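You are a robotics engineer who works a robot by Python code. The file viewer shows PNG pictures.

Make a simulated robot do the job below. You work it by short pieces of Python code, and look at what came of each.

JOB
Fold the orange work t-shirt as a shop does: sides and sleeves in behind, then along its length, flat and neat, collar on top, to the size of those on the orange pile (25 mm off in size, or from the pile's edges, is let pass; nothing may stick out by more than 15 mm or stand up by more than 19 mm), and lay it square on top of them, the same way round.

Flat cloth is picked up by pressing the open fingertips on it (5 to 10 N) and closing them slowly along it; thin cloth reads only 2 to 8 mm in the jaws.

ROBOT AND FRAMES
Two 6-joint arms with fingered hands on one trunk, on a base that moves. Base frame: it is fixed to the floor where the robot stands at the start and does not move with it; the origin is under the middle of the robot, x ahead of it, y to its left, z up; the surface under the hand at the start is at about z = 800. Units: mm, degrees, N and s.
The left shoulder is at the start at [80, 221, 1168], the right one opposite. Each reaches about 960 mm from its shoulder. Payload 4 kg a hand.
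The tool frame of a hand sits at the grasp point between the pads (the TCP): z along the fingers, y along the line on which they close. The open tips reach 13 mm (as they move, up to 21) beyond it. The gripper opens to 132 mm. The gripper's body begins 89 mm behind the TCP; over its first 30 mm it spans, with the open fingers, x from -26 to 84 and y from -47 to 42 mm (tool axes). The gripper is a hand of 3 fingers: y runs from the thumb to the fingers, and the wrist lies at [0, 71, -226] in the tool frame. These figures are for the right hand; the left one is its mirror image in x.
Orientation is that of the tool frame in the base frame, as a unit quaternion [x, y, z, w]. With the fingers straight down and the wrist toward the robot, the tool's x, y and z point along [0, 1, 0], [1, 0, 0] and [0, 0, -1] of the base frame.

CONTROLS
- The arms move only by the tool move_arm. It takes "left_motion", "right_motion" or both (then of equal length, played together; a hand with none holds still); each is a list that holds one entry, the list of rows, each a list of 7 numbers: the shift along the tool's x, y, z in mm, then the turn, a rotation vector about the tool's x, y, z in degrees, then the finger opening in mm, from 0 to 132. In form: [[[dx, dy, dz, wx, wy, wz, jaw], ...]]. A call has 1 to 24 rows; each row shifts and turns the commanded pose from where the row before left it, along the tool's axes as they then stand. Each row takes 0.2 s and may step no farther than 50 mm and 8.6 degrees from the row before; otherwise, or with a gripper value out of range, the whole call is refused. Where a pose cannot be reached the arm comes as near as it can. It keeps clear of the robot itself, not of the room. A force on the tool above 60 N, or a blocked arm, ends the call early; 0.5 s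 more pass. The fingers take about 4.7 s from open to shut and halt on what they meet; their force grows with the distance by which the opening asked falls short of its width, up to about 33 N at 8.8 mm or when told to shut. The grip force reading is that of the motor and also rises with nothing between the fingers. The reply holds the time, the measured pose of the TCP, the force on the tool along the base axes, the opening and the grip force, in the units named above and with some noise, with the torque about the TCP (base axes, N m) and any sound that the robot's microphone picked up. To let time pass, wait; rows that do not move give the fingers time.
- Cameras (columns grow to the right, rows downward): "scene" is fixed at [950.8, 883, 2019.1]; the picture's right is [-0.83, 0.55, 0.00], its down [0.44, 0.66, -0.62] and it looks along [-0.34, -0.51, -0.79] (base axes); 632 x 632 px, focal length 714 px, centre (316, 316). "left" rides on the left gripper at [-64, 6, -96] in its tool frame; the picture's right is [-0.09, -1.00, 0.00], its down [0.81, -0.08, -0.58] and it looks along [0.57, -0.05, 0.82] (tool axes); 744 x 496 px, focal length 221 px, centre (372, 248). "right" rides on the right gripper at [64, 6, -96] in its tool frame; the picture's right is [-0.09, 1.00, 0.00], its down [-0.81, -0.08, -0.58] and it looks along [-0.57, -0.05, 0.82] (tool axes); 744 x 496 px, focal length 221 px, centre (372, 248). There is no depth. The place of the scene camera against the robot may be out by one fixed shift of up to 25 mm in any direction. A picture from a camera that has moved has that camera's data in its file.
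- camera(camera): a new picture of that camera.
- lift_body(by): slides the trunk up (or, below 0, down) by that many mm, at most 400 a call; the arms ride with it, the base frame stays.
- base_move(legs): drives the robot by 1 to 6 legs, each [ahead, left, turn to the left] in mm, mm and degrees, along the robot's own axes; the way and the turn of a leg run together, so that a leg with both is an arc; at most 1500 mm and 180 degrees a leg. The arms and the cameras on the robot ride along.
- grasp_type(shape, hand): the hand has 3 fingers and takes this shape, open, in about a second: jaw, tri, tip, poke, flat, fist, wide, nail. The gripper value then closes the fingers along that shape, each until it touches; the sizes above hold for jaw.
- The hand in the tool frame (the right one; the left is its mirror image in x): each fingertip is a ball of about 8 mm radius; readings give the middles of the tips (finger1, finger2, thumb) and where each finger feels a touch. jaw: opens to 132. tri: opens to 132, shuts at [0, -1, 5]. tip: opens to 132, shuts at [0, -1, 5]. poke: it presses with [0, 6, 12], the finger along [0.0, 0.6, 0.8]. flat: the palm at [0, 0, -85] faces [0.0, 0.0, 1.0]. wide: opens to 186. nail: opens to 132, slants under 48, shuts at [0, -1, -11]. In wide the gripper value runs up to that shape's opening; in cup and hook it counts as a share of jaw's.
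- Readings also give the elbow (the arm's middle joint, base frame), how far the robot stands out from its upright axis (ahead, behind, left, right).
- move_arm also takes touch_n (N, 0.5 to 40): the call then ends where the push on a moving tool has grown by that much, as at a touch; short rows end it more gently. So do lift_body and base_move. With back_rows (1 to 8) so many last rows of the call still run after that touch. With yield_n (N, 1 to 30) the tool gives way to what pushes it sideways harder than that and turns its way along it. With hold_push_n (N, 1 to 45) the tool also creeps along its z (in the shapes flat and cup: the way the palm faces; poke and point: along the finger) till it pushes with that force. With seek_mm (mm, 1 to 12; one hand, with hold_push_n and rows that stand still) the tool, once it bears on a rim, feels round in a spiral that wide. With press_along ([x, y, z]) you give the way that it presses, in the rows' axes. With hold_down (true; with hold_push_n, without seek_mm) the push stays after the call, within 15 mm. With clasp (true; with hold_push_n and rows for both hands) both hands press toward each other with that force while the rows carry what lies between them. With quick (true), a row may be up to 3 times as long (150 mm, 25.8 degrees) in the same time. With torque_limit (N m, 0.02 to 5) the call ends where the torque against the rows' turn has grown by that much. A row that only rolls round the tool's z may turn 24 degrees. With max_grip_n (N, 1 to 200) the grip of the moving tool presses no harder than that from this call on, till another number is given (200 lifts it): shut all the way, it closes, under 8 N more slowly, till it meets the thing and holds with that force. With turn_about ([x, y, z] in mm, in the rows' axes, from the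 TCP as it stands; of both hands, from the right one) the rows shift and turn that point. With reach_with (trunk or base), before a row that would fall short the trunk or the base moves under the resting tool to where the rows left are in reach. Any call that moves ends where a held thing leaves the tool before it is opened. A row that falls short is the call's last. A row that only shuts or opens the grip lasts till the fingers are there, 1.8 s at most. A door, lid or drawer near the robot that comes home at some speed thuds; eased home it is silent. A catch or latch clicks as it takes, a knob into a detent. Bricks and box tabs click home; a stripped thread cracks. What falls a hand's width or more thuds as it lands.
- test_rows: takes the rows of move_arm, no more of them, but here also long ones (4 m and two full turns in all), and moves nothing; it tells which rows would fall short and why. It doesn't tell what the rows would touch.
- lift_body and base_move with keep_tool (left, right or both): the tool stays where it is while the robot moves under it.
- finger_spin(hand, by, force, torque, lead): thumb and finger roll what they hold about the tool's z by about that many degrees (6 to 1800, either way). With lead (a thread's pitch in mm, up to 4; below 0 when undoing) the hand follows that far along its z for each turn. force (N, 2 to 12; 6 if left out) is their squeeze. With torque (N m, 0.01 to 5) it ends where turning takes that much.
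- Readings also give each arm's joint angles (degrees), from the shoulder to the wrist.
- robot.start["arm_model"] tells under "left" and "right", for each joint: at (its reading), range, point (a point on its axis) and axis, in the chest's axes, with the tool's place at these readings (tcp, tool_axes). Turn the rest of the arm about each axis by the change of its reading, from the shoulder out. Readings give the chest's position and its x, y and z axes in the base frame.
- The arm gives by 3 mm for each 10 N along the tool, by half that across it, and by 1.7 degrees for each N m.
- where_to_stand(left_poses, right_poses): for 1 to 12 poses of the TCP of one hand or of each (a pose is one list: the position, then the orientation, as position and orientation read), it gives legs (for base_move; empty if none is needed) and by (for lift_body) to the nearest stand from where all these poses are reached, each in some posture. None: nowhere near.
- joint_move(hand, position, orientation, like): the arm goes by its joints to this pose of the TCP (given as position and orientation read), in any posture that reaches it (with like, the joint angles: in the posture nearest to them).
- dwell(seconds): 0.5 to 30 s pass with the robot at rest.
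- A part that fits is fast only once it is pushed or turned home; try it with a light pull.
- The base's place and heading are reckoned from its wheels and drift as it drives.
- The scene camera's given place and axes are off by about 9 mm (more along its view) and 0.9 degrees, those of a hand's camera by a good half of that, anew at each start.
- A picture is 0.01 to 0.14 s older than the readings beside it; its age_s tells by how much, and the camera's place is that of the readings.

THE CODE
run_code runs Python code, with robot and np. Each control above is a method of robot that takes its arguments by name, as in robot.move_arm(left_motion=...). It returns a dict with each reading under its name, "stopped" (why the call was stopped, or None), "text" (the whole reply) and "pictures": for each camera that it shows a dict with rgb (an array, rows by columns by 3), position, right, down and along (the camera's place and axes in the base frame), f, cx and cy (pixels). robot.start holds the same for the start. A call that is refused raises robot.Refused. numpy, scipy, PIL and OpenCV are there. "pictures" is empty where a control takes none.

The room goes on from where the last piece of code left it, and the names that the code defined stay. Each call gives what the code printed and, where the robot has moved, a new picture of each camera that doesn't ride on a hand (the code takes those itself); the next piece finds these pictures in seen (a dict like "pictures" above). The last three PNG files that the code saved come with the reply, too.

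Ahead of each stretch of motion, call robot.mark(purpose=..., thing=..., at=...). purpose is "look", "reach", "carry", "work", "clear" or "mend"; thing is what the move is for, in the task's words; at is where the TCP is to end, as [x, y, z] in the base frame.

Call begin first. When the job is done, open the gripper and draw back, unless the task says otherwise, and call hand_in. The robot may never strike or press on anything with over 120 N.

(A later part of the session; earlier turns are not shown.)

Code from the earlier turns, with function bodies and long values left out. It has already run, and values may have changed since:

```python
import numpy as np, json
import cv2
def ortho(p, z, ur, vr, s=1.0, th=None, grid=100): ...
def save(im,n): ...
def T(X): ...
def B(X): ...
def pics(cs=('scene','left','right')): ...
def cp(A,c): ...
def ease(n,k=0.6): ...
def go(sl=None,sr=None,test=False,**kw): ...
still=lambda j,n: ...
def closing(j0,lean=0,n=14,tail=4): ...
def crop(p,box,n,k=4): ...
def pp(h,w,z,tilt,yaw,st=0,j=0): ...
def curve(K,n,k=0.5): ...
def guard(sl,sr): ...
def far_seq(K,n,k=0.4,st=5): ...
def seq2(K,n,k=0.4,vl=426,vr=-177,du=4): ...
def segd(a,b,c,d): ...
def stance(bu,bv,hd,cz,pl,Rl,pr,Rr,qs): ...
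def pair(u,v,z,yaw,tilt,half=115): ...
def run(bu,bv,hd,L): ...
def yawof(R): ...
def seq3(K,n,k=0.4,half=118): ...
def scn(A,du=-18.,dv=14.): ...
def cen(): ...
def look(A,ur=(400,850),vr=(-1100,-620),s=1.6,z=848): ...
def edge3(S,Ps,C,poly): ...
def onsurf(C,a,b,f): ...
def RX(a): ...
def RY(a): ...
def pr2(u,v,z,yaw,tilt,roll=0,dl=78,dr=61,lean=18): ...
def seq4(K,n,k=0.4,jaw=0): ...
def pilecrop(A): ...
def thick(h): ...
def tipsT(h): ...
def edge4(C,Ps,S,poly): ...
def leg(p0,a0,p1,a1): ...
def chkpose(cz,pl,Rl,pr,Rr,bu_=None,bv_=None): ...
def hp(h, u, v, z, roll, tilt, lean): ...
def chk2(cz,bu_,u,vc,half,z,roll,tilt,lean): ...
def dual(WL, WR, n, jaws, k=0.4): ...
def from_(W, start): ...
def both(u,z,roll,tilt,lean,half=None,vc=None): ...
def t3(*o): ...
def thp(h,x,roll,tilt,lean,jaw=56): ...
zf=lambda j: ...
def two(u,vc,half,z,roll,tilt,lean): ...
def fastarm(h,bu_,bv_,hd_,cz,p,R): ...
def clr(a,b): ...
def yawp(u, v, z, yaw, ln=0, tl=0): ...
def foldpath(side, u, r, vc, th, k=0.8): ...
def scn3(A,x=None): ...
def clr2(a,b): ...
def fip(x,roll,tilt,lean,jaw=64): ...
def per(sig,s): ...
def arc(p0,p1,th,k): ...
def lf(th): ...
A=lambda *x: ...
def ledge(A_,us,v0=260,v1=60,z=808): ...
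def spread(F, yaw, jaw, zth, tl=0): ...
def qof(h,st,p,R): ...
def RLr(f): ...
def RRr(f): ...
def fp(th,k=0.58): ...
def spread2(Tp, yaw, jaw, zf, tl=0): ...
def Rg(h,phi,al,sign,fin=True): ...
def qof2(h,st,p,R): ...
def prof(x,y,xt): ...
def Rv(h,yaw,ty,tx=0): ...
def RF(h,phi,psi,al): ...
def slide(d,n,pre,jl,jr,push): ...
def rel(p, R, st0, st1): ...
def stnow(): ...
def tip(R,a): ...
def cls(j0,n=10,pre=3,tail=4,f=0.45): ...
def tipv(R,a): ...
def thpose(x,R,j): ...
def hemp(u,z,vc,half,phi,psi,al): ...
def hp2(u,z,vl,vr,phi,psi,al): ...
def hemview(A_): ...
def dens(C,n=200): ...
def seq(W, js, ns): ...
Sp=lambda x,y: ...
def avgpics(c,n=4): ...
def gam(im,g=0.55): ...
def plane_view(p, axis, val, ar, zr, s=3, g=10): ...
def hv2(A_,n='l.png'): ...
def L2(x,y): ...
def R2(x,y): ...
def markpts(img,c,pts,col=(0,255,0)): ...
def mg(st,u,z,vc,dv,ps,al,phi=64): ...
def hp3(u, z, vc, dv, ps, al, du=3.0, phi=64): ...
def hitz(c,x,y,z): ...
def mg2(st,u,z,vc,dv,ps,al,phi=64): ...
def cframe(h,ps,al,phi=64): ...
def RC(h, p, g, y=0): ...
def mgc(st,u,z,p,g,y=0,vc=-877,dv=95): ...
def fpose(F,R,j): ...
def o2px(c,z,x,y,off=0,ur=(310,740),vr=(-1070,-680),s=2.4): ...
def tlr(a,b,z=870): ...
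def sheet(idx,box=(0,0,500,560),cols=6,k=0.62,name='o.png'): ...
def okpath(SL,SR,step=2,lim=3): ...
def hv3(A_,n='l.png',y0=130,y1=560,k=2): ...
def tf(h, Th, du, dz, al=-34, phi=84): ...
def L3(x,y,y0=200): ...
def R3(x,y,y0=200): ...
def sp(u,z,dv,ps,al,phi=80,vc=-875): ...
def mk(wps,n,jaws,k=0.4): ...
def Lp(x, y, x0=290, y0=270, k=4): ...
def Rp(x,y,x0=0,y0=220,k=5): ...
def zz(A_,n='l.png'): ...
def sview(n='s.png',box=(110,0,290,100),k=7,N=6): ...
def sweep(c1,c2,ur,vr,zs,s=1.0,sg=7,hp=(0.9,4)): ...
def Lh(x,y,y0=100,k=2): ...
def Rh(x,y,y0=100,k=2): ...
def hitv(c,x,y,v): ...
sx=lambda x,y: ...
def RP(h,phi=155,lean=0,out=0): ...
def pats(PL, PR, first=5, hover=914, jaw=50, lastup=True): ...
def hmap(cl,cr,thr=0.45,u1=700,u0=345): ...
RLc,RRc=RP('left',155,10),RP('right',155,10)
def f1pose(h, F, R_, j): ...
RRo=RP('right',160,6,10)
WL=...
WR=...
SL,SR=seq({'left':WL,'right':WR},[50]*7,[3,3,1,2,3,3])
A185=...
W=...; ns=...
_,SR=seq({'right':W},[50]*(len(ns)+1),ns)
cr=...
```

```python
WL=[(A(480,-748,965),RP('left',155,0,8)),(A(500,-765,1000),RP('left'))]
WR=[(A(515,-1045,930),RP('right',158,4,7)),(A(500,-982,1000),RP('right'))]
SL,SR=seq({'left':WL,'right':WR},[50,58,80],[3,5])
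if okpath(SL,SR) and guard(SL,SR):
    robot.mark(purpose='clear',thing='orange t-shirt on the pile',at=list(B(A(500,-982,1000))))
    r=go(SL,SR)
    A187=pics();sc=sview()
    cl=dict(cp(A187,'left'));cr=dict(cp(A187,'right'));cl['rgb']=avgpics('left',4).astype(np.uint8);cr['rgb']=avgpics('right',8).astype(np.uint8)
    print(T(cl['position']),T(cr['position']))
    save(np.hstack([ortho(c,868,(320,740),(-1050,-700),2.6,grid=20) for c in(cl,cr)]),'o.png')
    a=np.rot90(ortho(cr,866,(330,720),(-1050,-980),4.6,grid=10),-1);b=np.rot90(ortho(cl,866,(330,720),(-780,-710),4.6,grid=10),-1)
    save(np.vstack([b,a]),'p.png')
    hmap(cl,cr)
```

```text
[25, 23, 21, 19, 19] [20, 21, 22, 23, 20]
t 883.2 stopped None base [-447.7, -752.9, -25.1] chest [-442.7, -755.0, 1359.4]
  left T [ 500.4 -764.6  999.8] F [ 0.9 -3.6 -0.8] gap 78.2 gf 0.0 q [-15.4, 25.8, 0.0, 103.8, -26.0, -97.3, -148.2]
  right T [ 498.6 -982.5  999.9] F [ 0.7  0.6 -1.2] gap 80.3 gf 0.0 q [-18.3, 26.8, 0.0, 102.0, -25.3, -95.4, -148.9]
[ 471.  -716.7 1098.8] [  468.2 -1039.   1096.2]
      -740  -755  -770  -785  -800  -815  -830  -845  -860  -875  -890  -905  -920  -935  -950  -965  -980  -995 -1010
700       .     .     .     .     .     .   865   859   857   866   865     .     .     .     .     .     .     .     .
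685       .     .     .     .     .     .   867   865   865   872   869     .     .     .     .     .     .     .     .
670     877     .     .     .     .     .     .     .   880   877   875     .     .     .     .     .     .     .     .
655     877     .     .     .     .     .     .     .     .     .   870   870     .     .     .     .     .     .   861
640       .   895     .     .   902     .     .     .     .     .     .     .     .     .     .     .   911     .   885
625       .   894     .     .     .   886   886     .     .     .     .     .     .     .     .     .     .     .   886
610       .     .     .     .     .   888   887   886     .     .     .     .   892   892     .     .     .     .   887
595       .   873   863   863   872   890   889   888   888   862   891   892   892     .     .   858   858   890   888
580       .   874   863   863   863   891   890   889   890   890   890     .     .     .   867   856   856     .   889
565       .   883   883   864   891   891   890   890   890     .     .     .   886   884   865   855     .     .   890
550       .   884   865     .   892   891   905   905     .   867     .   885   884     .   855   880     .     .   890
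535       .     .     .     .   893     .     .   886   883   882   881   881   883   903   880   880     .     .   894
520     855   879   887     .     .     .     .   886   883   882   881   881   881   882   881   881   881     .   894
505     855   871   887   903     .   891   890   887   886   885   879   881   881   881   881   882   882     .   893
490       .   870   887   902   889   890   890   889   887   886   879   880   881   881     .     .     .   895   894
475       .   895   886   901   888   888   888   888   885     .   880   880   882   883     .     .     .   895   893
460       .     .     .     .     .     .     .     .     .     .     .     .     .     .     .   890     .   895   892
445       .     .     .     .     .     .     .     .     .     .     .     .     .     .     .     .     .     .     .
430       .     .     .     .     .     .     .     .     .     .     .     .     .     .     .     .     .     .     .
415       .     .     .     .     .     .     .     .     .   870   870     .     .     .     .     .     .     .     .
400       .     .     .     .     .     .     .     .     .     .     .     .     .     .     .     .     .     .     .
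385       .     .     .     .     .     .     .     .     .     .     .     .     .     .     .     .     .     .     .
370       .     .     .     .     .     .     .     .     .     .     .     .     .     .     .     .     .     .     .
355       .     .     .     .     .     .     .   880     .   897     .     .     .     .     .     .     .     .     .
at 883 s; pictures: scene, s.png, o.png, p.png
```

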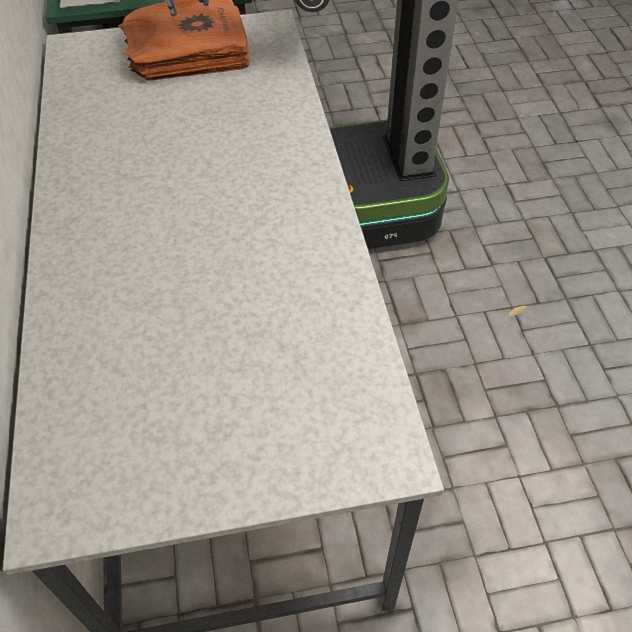

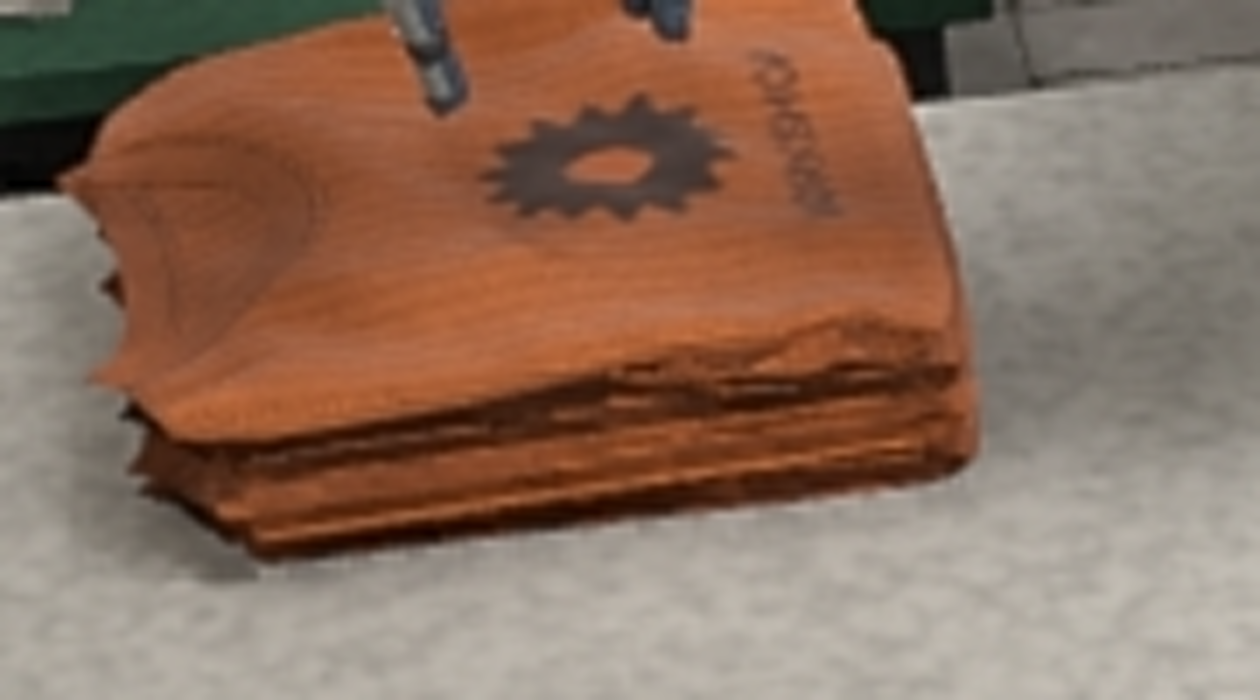

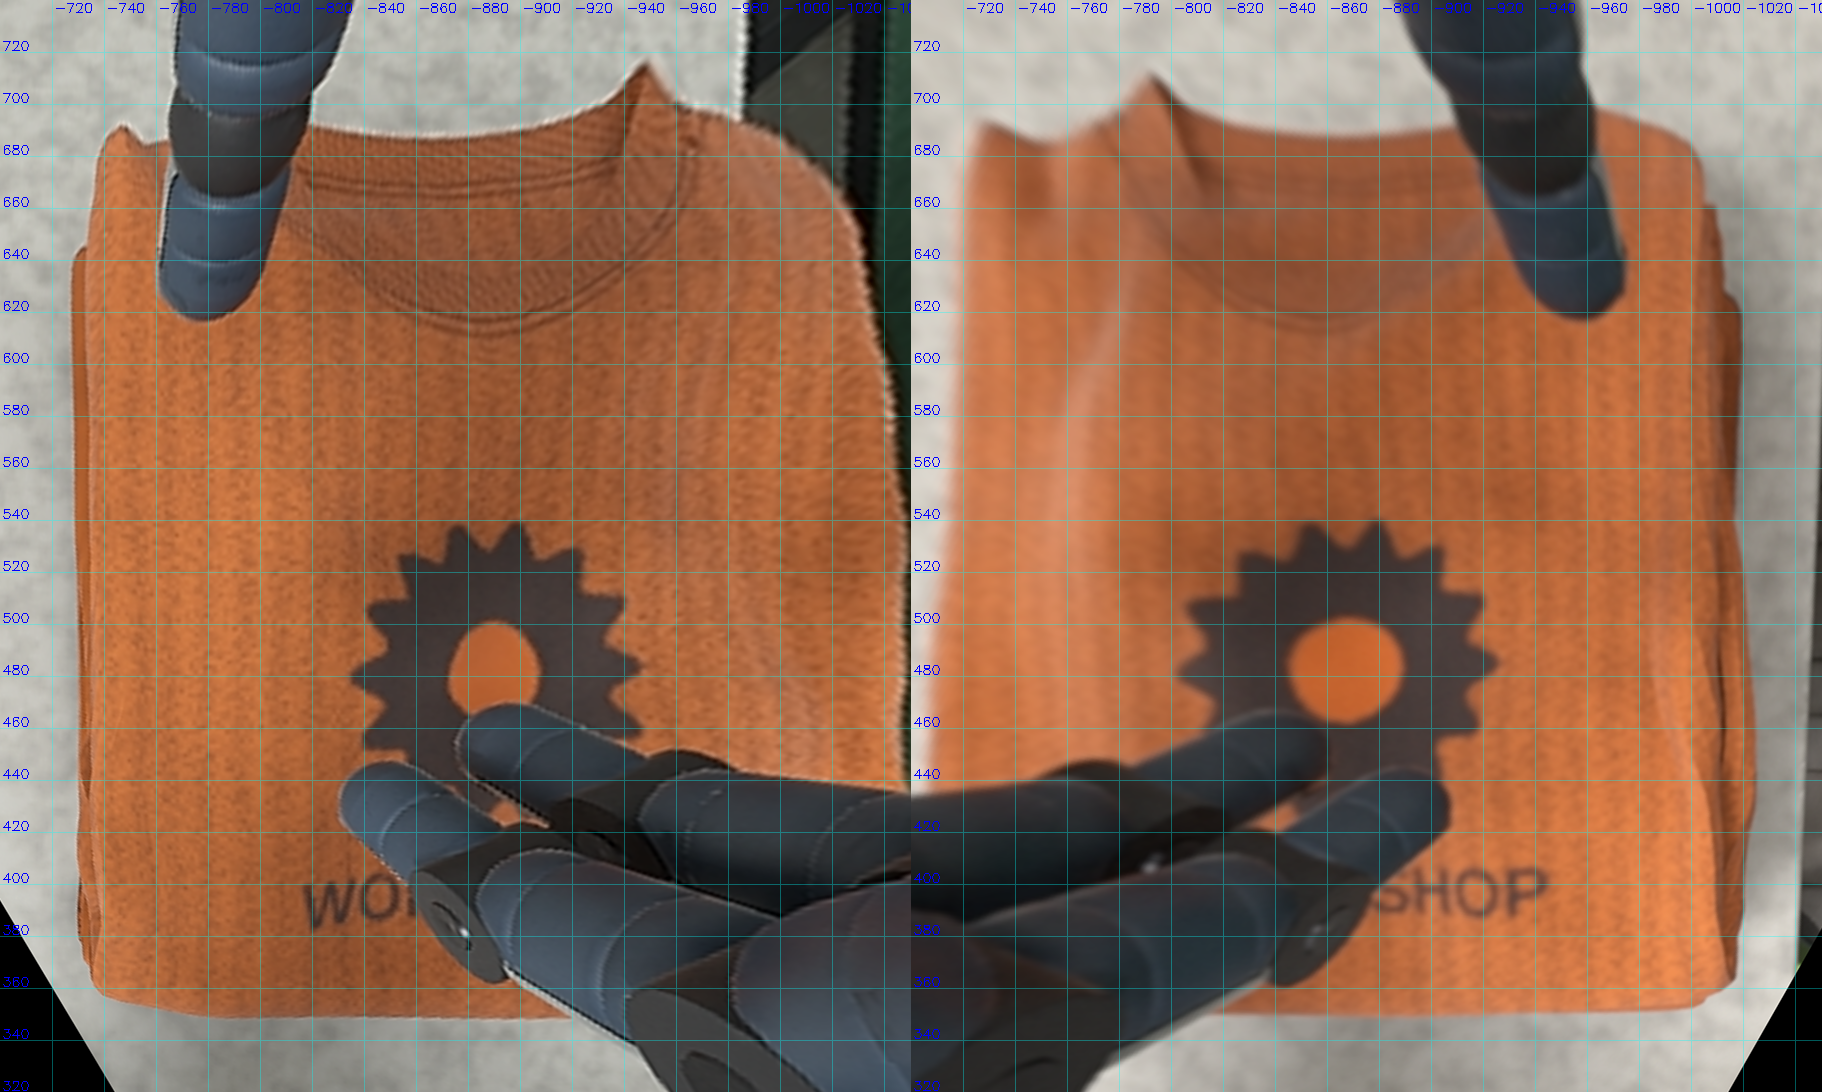

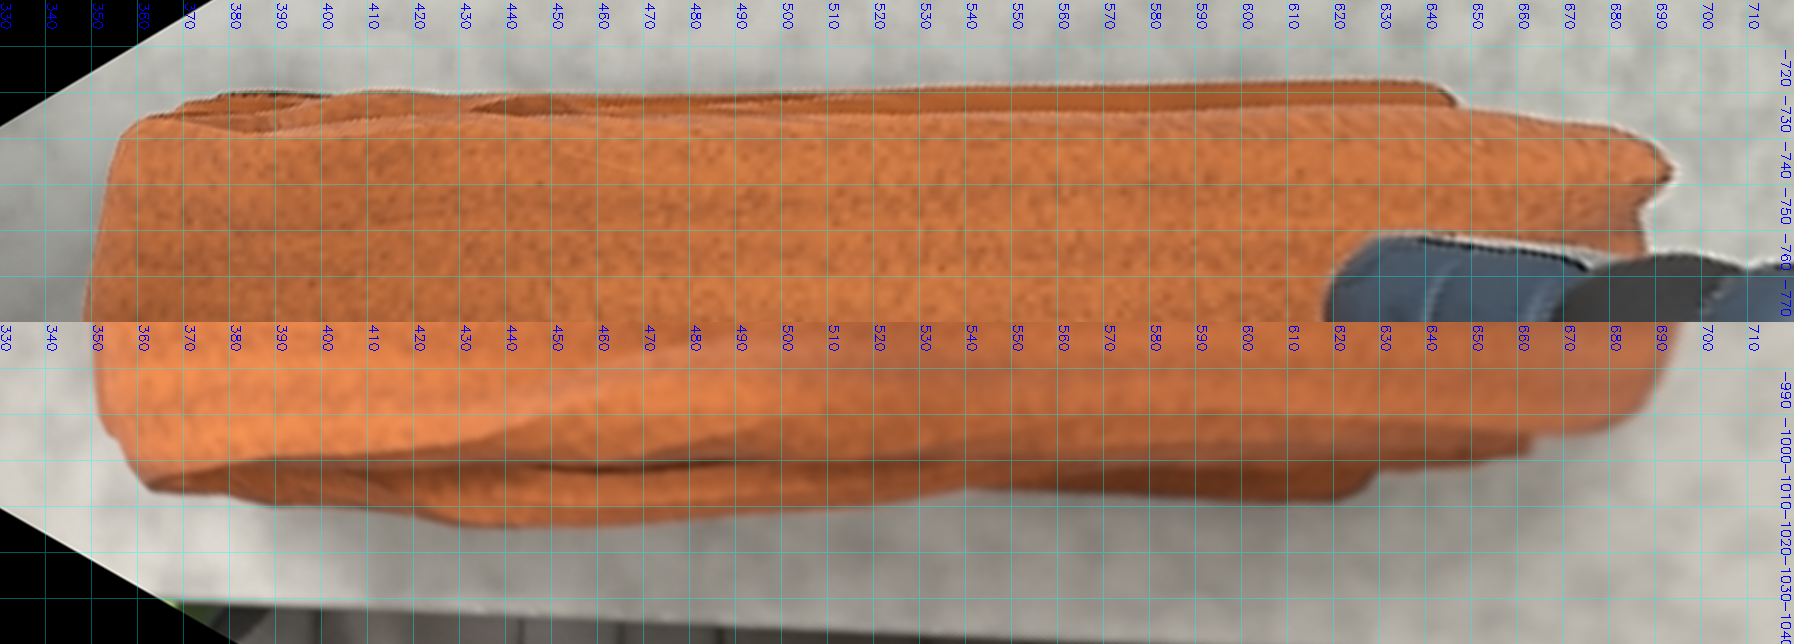

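```python
st=stnow()
RRo=RP('right',160,6,10)
F=lambda u,v,z:f1pose('right',(u,v,z),RRo,50)
W=[F(440,-1040,905),F(432,-1040,862),F(432,-1026,864),F(432,-1014,873),F(432,-1009,878),F(432,-1009,878),F(440,-1036,882),
   F(466,-1040,863),F(466,-1026,865),F(466,-1014,874),F(466,-1010,879),F(466,-1010,879),F(466,-1034,890)]
ns=[4,2,1,2,1,1,2, 2,1,2,1,1,2]
_,SR=seq({'right':W},[80,56]+[50]*12,ns)
if okpath(None,SR) and guard(None,SR):
    robot.mark(purpose='work',thing='orange t-shirt: tuck the right side in',at=list(B(W[-2][0])))
    r=go(None,SR)
    _,SR=seq({'right':[(A(470,-1030,922),RP('right',165,3,5)),(A(445,-995,925),RP('right',170))]},[50]*3,[2,3])
    if okpath(None,SR) and guard(None,SR): r=go(None,SR)
    A188=pics();cr=dict(cp(A188,'right'));cr['rgb']=avgpics('right',8).astype(np.uint8);print(T(cr['position']))
    a=np.rot90(ortho(cr,870,(330,720),(-1050,-980),4.6,grid=10),-1);b=np.rot90(ortho(cp(A187,'right'),870,(330,720),(-1050,-980),4.6,grid=10),-1)
    save(np.vstack([b,a]),'p.png');save(cv2.resize(cr['rgb'][::-1,::-1][120:],None,fx=2,fy=2,interpolation=cv2.INTER_CUBIC),'r.png')
```

```text
[] [22, 19, 18, 21, 22, 22, 19, 19, 21, 22, 21, 19]
t 888.0 stopped None base [-447.7, -752.9, -25.1] chest [-443.3, -755.5, 1359.4]
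  left T [ 500.4 -765.1  999.9] F [ 1.4 -3.9 -0.5] gap 78.2 gf 0.0 q [-15.4, 25.9, 0.0, 103.7, -26.0, -97.2, -148.2]
  right T [  492.8 -1057.5   893.2] F [-0.5  0.3 -1. ] gap 49.8 gf 0.1 q [-4.5, 12.9, 0.0, 102.4, -7.6, -72.7, -153.1]
[] [17, 14, 13, 13]
t 889.5 stopped None base [-447.7, -752.9, -25.1] chest [-443.1, -754.7, 1359.5]
  left T [ 500.4 -764.6  999.8] F [ 1.4 -4.1 -1.1] gap 78.2 gf 0.0 q [-15.4, 25.9, 0.0, 103.7, -26.0, -97.2, -148.2]
  right T [ 444.6 -994.2  925.1] F [ 0.9  0.3 -0.9] gap 49.8 gf 0.0 q [-16.7, 12.7, 0.0, 109.4, -15.7, -84.6, -159.2]
[  430.  -1056.8  1021.6]
at 890 s; pictures: scene, p.png, r.png
```

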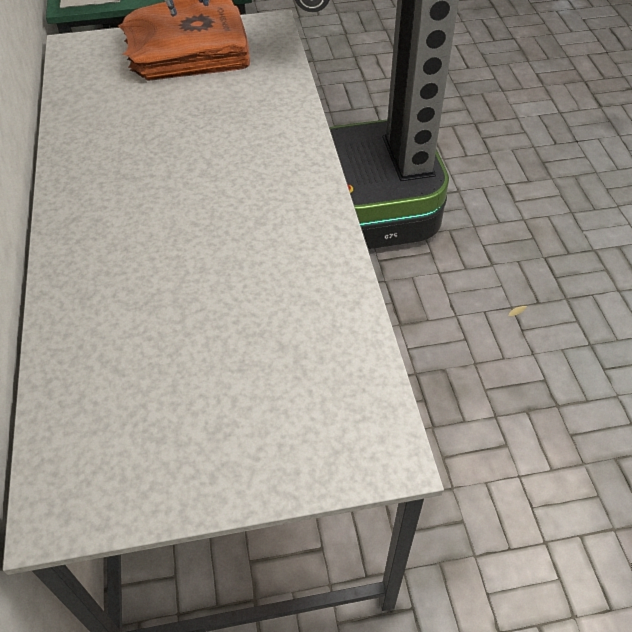

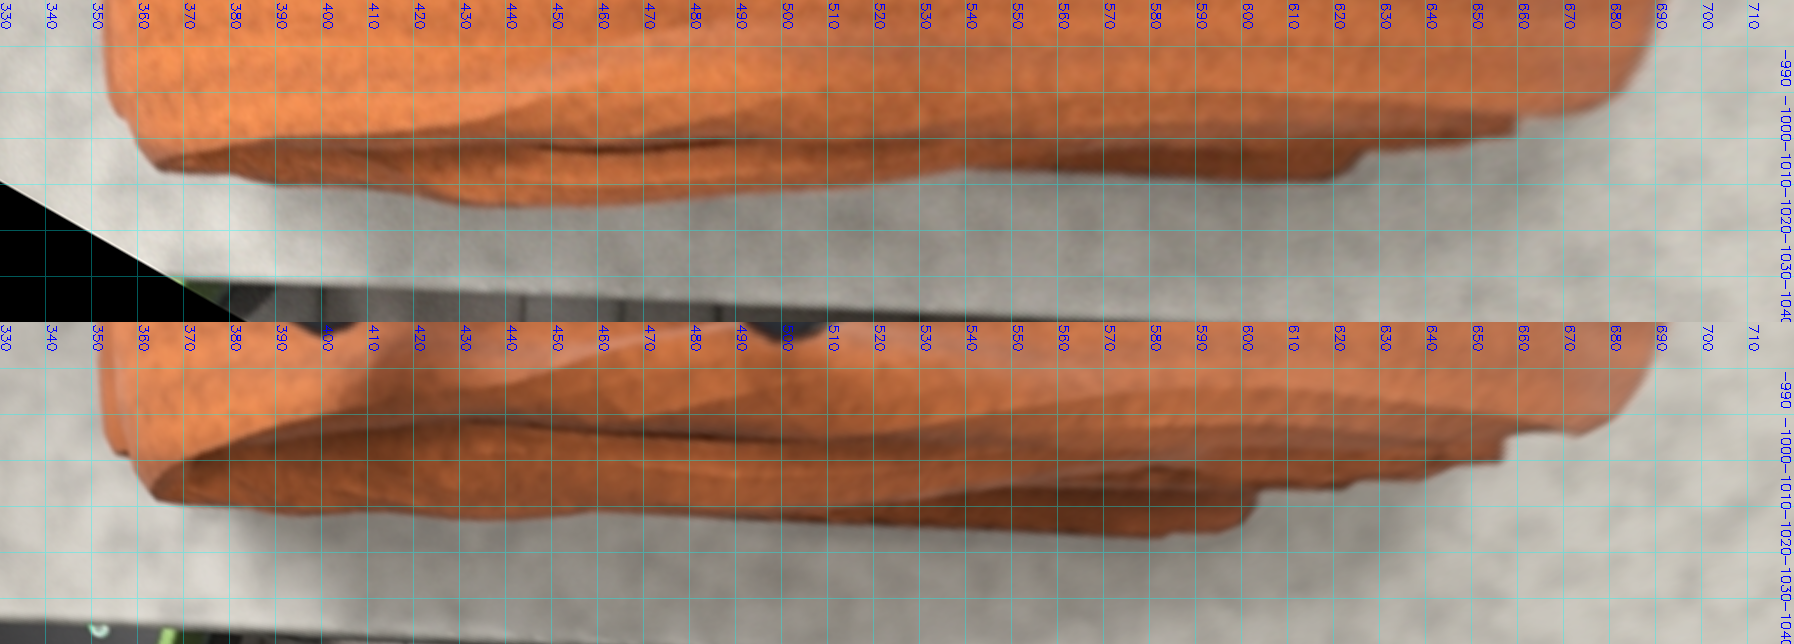

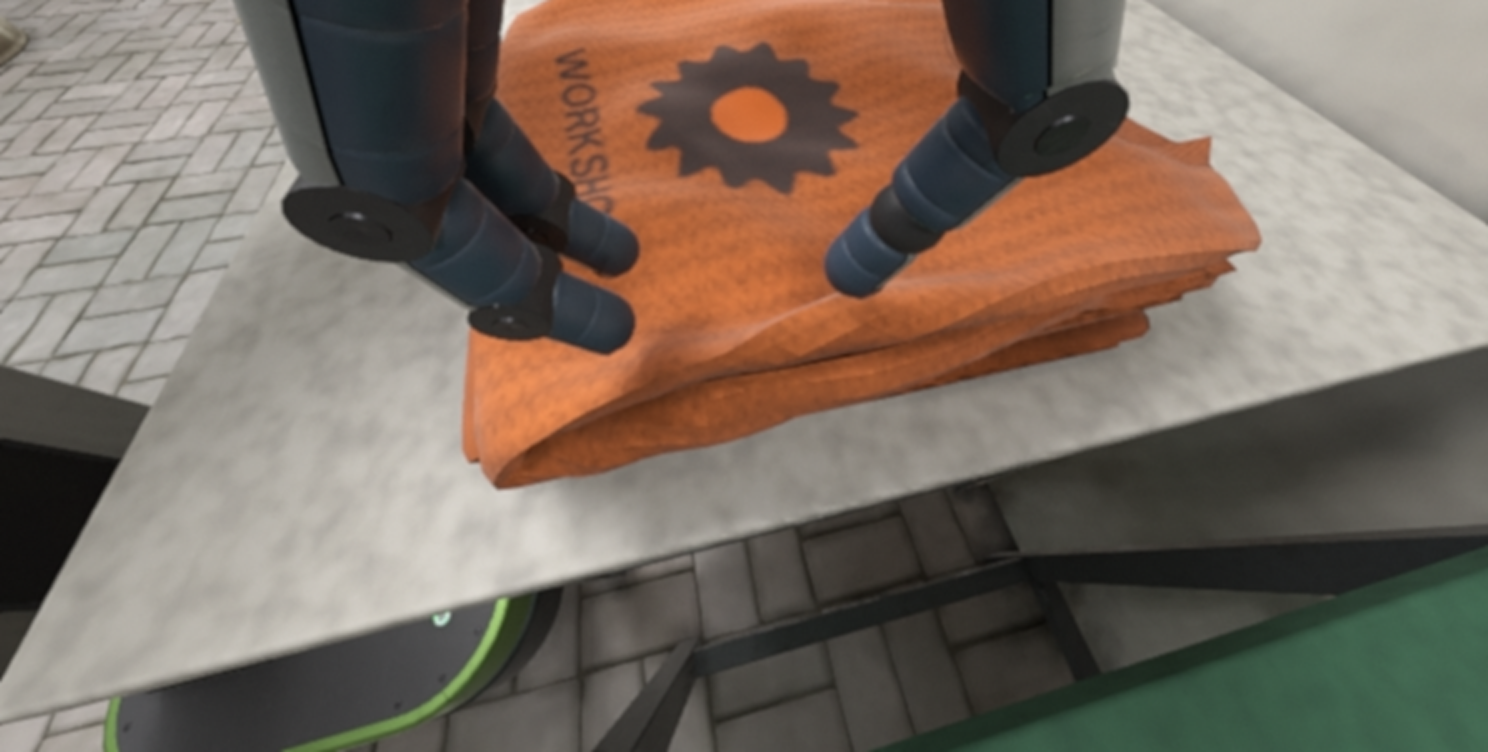

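```python
RR7,RL7=RP('right',170),RP('left',170)
WL=[];WR=[];ns=[]
for i,((ul,vl),(ur_,vr_,dv)) in enumerate((((432,-764),(443,-984,-10)),((492,-778),(478,-986,-8)),((590,-788),(572,-984,-6)))):
    WL+=[(A(ul,vl,920),RL7),(A(ul,vl,898),RL7),(A(ul,vl,880),RL7),(A(ul,vl,880),RL7),(A(ul,vl,914),RL7)]
    WR+=[(A(ur_,vr_,920),RR7),(A(ur_,vr_+dv*.25,898),RR7),(A(ur_,vr_+dv,883),RR7),(A(ur_,vr_+dv,883),RR7),(A(ur_,vr_+dv,914),RR7)]
    ns+=[(4,1,3)[i],1,2,1,1]
SL,SR=seq({'left':WL,'right':WR},{'left':[78,56]+[50]*14,'right':[50]*16},ns)
print(len(SL))
if okpath(SL,SR) and guard(SL,SR):
    robot.mark(purpose='work',thing='orange t-shirt: pat it flat',at=list(B(A(572,-990,883))))
    r=go(SL,SR)
    WL=[(A(520,-760,1010),RP('left',165))];WR=[(A(520,-985,1010),RP('right',165))]
    SL,SR=seq({'left':WL,'right':WR},[50,90],[8])
    robot.mark(purpose='clear',thing='orange t-shirt on the pile',at=list(B(A(520,-985,1010))))
    if okpath(SL,SR) and guard(SL,SR): r=go(SL,SR)
    A189=pics();sc=sview()
    cl=dict(cp(A189,'left'));cr=dict(cp(A189,'right'));cl['rgb']=avgpics('left',4).astype(np.uint8);cr['rgb']=avgpics('right',8).astype(np.uint8)
    print(T(cl['position']),T(cr['position']))
    save(np.hstack([ortho(c,868,(320,740),(-1070,-690),2.45,grid=20) for c in(cl,cr)]),'o.png')
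    a=np.rot90(ortho(cr,868,(330,720),(-1050,-980),4.6,grid=10),-1);b=np.rot90(ortho(cl,868,(330,720),(-780,-710),4.6,grid=10),-1)
    save(np.vstack([b,a]),'p.png')
    hmap(cl,cr)
```

```text
23
[20, 18, 16, 17, 16, 17, 18, 16, 16, 18, 19, 17, 17] [13, 14, 15, 15, 13, 14, 14, 13, 13, 15, 15, 13, 13]
Traceback (most recent call last):
  File "code359", line 11, in <module>
    r=go(SL,SR)
  File "code14", line 20, in go
    r=robot.move_arm(**a,**kw); show(r); return r
Refused: row 10 steps farther than a row can; nothing moved
at 890 s; pictures: scene
```

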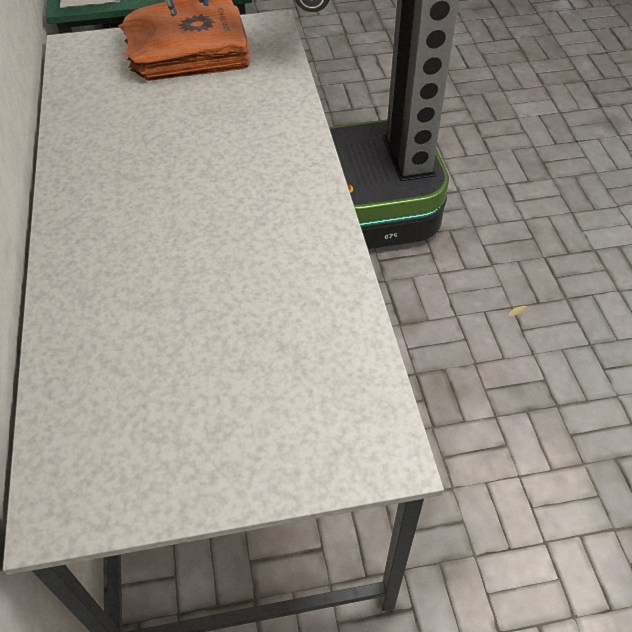

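```python
ns=[4,1,2,1,2, 2,1,2,1,2, 3,1,2,1,2]
SL,SR=seq({'left':WL+[(A(520,-760,1010),RP('left',165))],'right':WR+[(A(520,-985,1010),RP('right',165))]},{'left':[78,56]+[50]*14+[90],'right':[50]*16+[90]},ns+[8])
print(len(SL))
if okpath(SL,SR) and guard(SL[:18],SR[:18]):
    robot.mark(purpose='work',thing='orange t-shirt: pat it flat',at=list(B(A(572,-990,883))))
    r=go(SL[:18],SR[:18])
    r=go(SL[18:],SR[18:])
    A189=pics();sc=sview()
    cl=dict(cp(A189,'left'));cr=dict(cp(A189,'right'));cl['rgb']=avgpics('left',4).astype(np.uint8);cr['rgb']=avgpics('right',8).astype(np.uint8)
    print(T(cl['position']),T(cr['position']))
    save(np.hstack([ortho(c,868,(320,740),(-1070,-690),2.45,grid=20) for c in(cl,cr)]),'o.png')
    a=np.rot90(ortho(cr,868,(330,720),(-1050,-980),4.6,grid=10),-1);b=np.rot90(ortho(cl,868,(330,720),(-780,-710),4.6,grid=10),-1)
    save(np.vstack([b,a]),'p.png')
    hmap(cl,cr)
```

```text
35
[20, 18, 16, 17, 16, 16, 17, 18, 17, 16, 17, 18, 19, 17, 17, 16, 16, 15, 15] [13, 14, 15, 15, 14, 13, 14, 14, 14, 13, 14, 15, 15, 13, 14, 14, 14, 15, 15]
t 893.7 stopped None base [-447.7, -752.9, -25.1] chest [-443.3, -754.8, 1359.4]
  left T [ 491.9 -778.2  914. ] F [ 1.5 -4.3 -1.2] gap 50.2 gf 0.0 q [-15.4, 17.8, 0.0, 100.2, -17.3, -81.7, -156.0]
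  right T [ 477.5 -994.5  913.5] F [-0.   0.3 -1.4] gap 49.8 gf 0.0 q [-15.6, 16.6, 0.0, 101.9, -15.0, -81.1, -159.1]
t 897.8 stopped None base [-447.7, -752.9, -25.1] chest [-442.9, -754.7, 1359.5]
  left T [ 519.5 -759.6 1009.9] F [ 0.6 -4.1 -1. ] gap 89.9 gf 0.0 q [-13.0, 27.6, 0.0, 102.6, -18.8, -93.7, -157.3]
  right T [ 520.  -985.1 1009.7] F [ 1.   1.1 -0.8] gap 90.6 gf 0.0 q [-16.1, 29.6, 0.0, 99.2, -18.3, -92.5, -157.6]
[ 498.3 -706.7 1108.5] [  500.4 -1046.2  1106.5]
      -740  -755  -770  -785  -800  -815  -830  -845  -860  -875  -890  -905  -920  -935  -950  -965  -980  -995 -1010
700       .   873   872   872     .     .     .     .   858   865     .     .     .     .   870   869     .     .     .
685       .   874   873     .     .     .     .     .   867   872     .     .     .     .     .     .     .     .     .
670     876   876     .     .     .     .     .     .   881   881   877     .     .     .     .     .     .     .     .
655     877     .   902   866     .     .     .     .     .     .   878     .     .     .     .     .     .     .     .
640       .   867   867     .     .     .     .     .     .     .     .     .     .     .     .     .   863     .   884
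625       .   885     .   883     .     .     .     .     .     .     .     .     .     .     .   874   872   893   884
610       .     .   882   898   862     .   888   886     .     .   891     .   892   892     .   889   888     .   883
595       .     .   881   897   905   890   889   888   887     .   891   891   891     .     .     .   887   887   886
580       .     .   861   862   889   890   890   889   889   890   890     .     .     .     .   857   856   888   887
565       .   881   861   861   889   889   889   889   889     .     .     .   886   885     .   855     .     .   888
550       .   881   881   890   889   889   888   888     .     .     .   885   884   884   896   880   862     .   888
535       .     .     .     .   890   889   888   886   883   881   880   881   882   882   896   879   880     .   891
520       .     .     .     .   891   890   888   886   883   881   880   880   881   881   880   879   880     .   889
505       .   863   863   873   891   891   890   887   886   885   879   880   880   880   880   880   880     .   890
490       .   887   886     .     .   890   889   889   887   886   879   879   880   880   880     .     .     .   891
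475       .   894   884     .     .   886   886   886   885   883   880   880   882   882     .     .     .     .   890
460       .     .   883   884   884   885   885   885   883   883   882   886   886   887   888   888   887   879   890
445     859   857   883   884     .   878     .     .     .     .     .     .   885   887   888   888     .     .   890
430       .     .     .     .     .     .     .     .     .     .     .     .     .     .     .   907   884   884   889
415       .     .     .     .     .     .     .     .     .     .     .     .     .     .     .     .     .     .   888
400       .     .     .     .     .     .     .     .     .     .     .     .     .     .     .     .     .     .     .
385       .     .     .     .     .     .     .     .     .     .     .     .     .     .     .     .     .     .     .
370       .     .     .     .     .     .     .     .     .     .     .     .     .     .     .     .     .     .     .
355       .     .     .     .     .     .     .     .     .     .     .     .     .     .     .     .     .     .     .
at 898 s; pictures: scene, s.png, o.png, p.png
```

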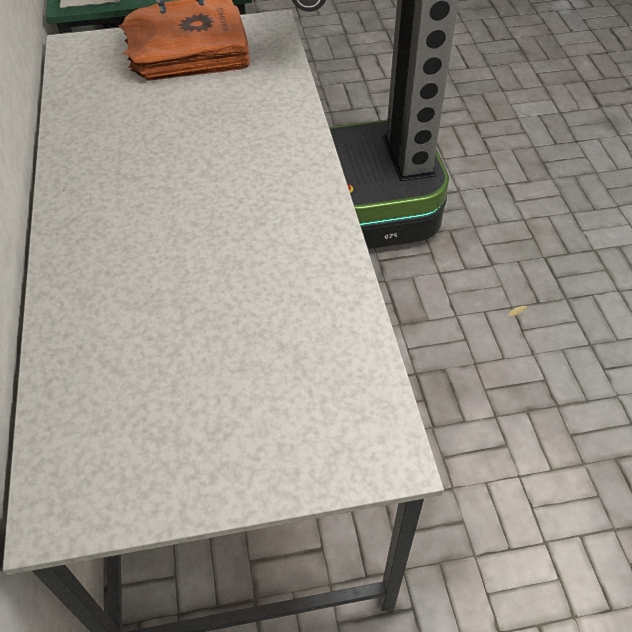

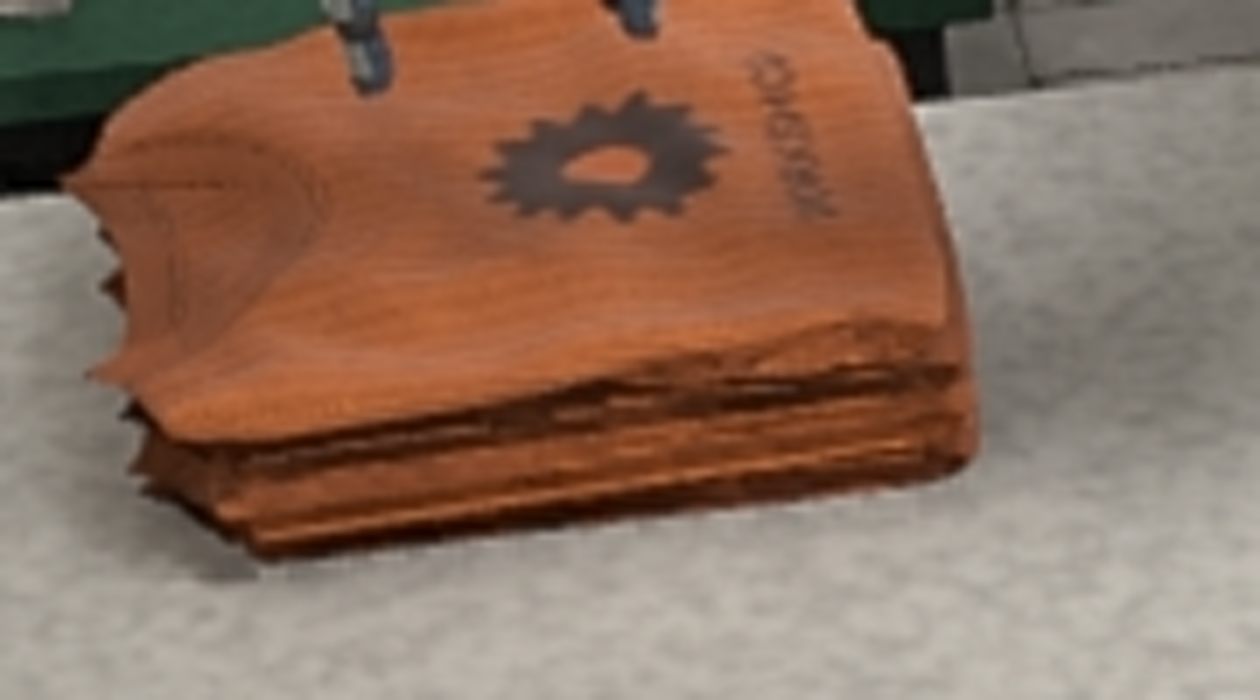

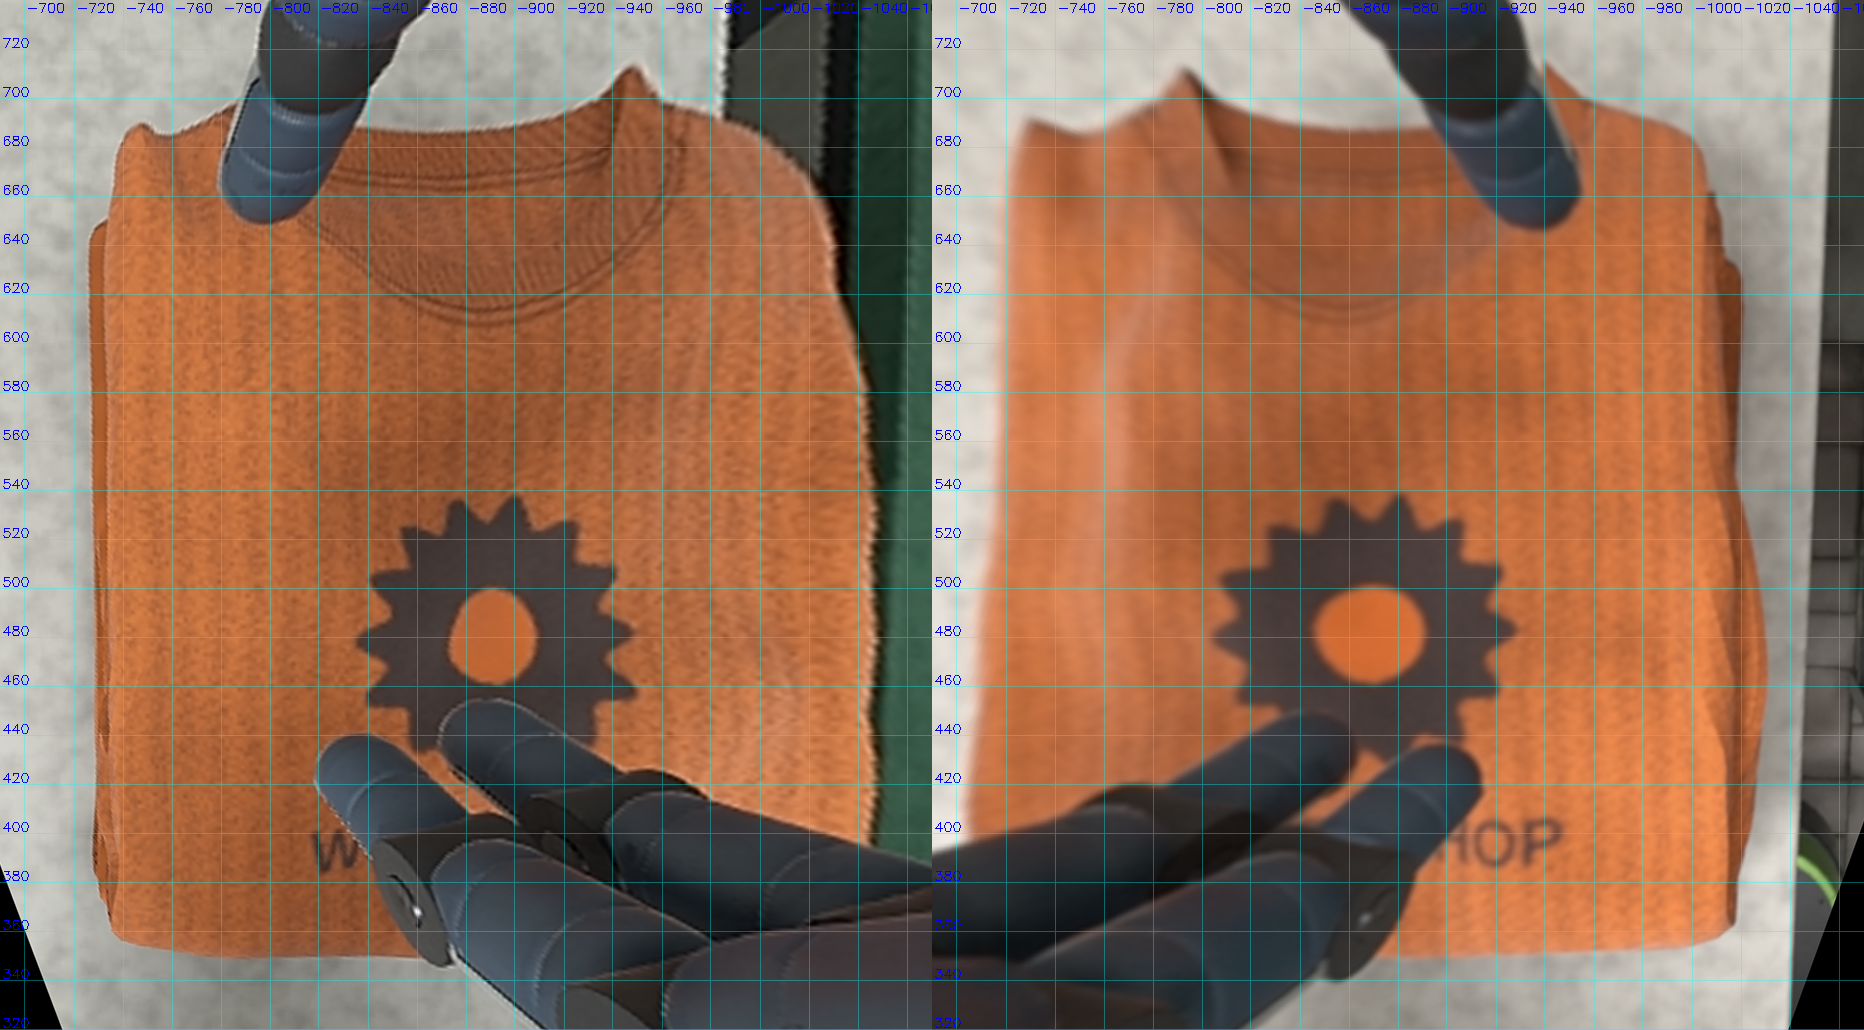

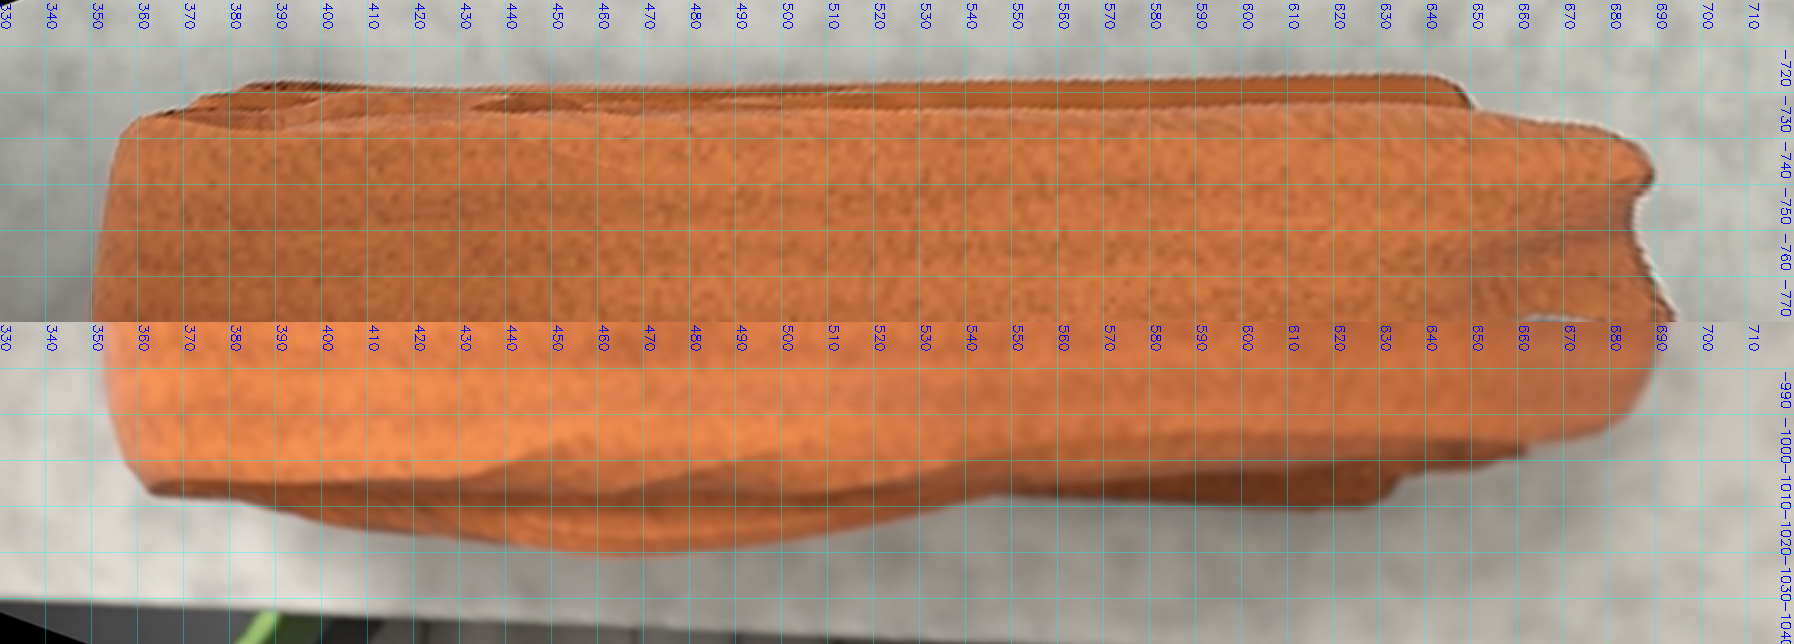

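```python
st=stnow()
for ps in(-15,-22,-28):
    print(ps,[qof2('right',st,*thpose((u,v,z),RF('right',90,ps,-46),56))[0] for u,v,z in((430,-1046,869),(430,-1012,869),(500,-1012,869),(500,-1010,940))],(thpose((430,-1012,869),RF('right',90,ps,-46),56)[0]+RF('right',90,ps,-46)@A(64,6,-96)).round())
RT=RF('right',90,-22,-46)
W=[(A(485,-1020,965),RF('right',125,-14,-66)),thpose((462,-1052,895),RF('right',95,-22,-48),58),thpose((462,-1046,868.5),RT,56)]
_,SR=dual(None,W,16,[90,72,58,56],k=0.25)
if okpath(None,SR) and guard(None,SR):
    robot.mark(purpose='mend',thing='orange t-shirt: tuck the right side in',at=list(B(W[-1][0])))
    r=go(None,SR);print(tipsT('right'))
    A190=pics();cr=dict(cp(A190,'right'));cr['rgb']=gam(avgpics('right',8),0.8);print(T(cr['position']))
    save(cv2.resize(np.rot90(cr['rgb'],1)[180:560,:400],None,fx=3,fy=3,interpolation=cv2.INTER_CUBIC),'r.png')
    save(plane_view(cr,'v',-1029,(380,600),(830,920),7),'p.png')
```

```text
-15 [15, 16, 19, 9] [  342. -1051.   951.]
-22 [23, 23, 26, 15] [  333. -1051.   939.]
-28 [30, 30, 33, 21] [  326. -1051.   929.]
[] [18, 20, 17, 15, 13, 13, 16, 20, 24]
t 901.5 stopped None base [-447.7, -752.9, -25.1] chest [-443.3, -755.3, 1359.5]
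  left T [ 520.  -760.  1009.8] F [ 1.  -4.1 -1.2] gap 89.9 gf 0.1 q [-13.0, 27.8, 0.0, 102.4, -18.8, -93.7, -157.3]
  right T [  451.7 -1022.8   894.9] F [-1.   1.   0.5] gap 55.4 gf 0.0 q [3.2, 7.1, 0.0, 106.0, 6.1, -91.0, -94.4]
[array([ 432.6, -993.1,  910.2]), array([ 454.2, -993.9,  919.3]), array([  462.5, -1046.9,   867.9])]
[  365.  -1086.1   936.8]
at 901 s; pictures: scene, r.png, p.png
```

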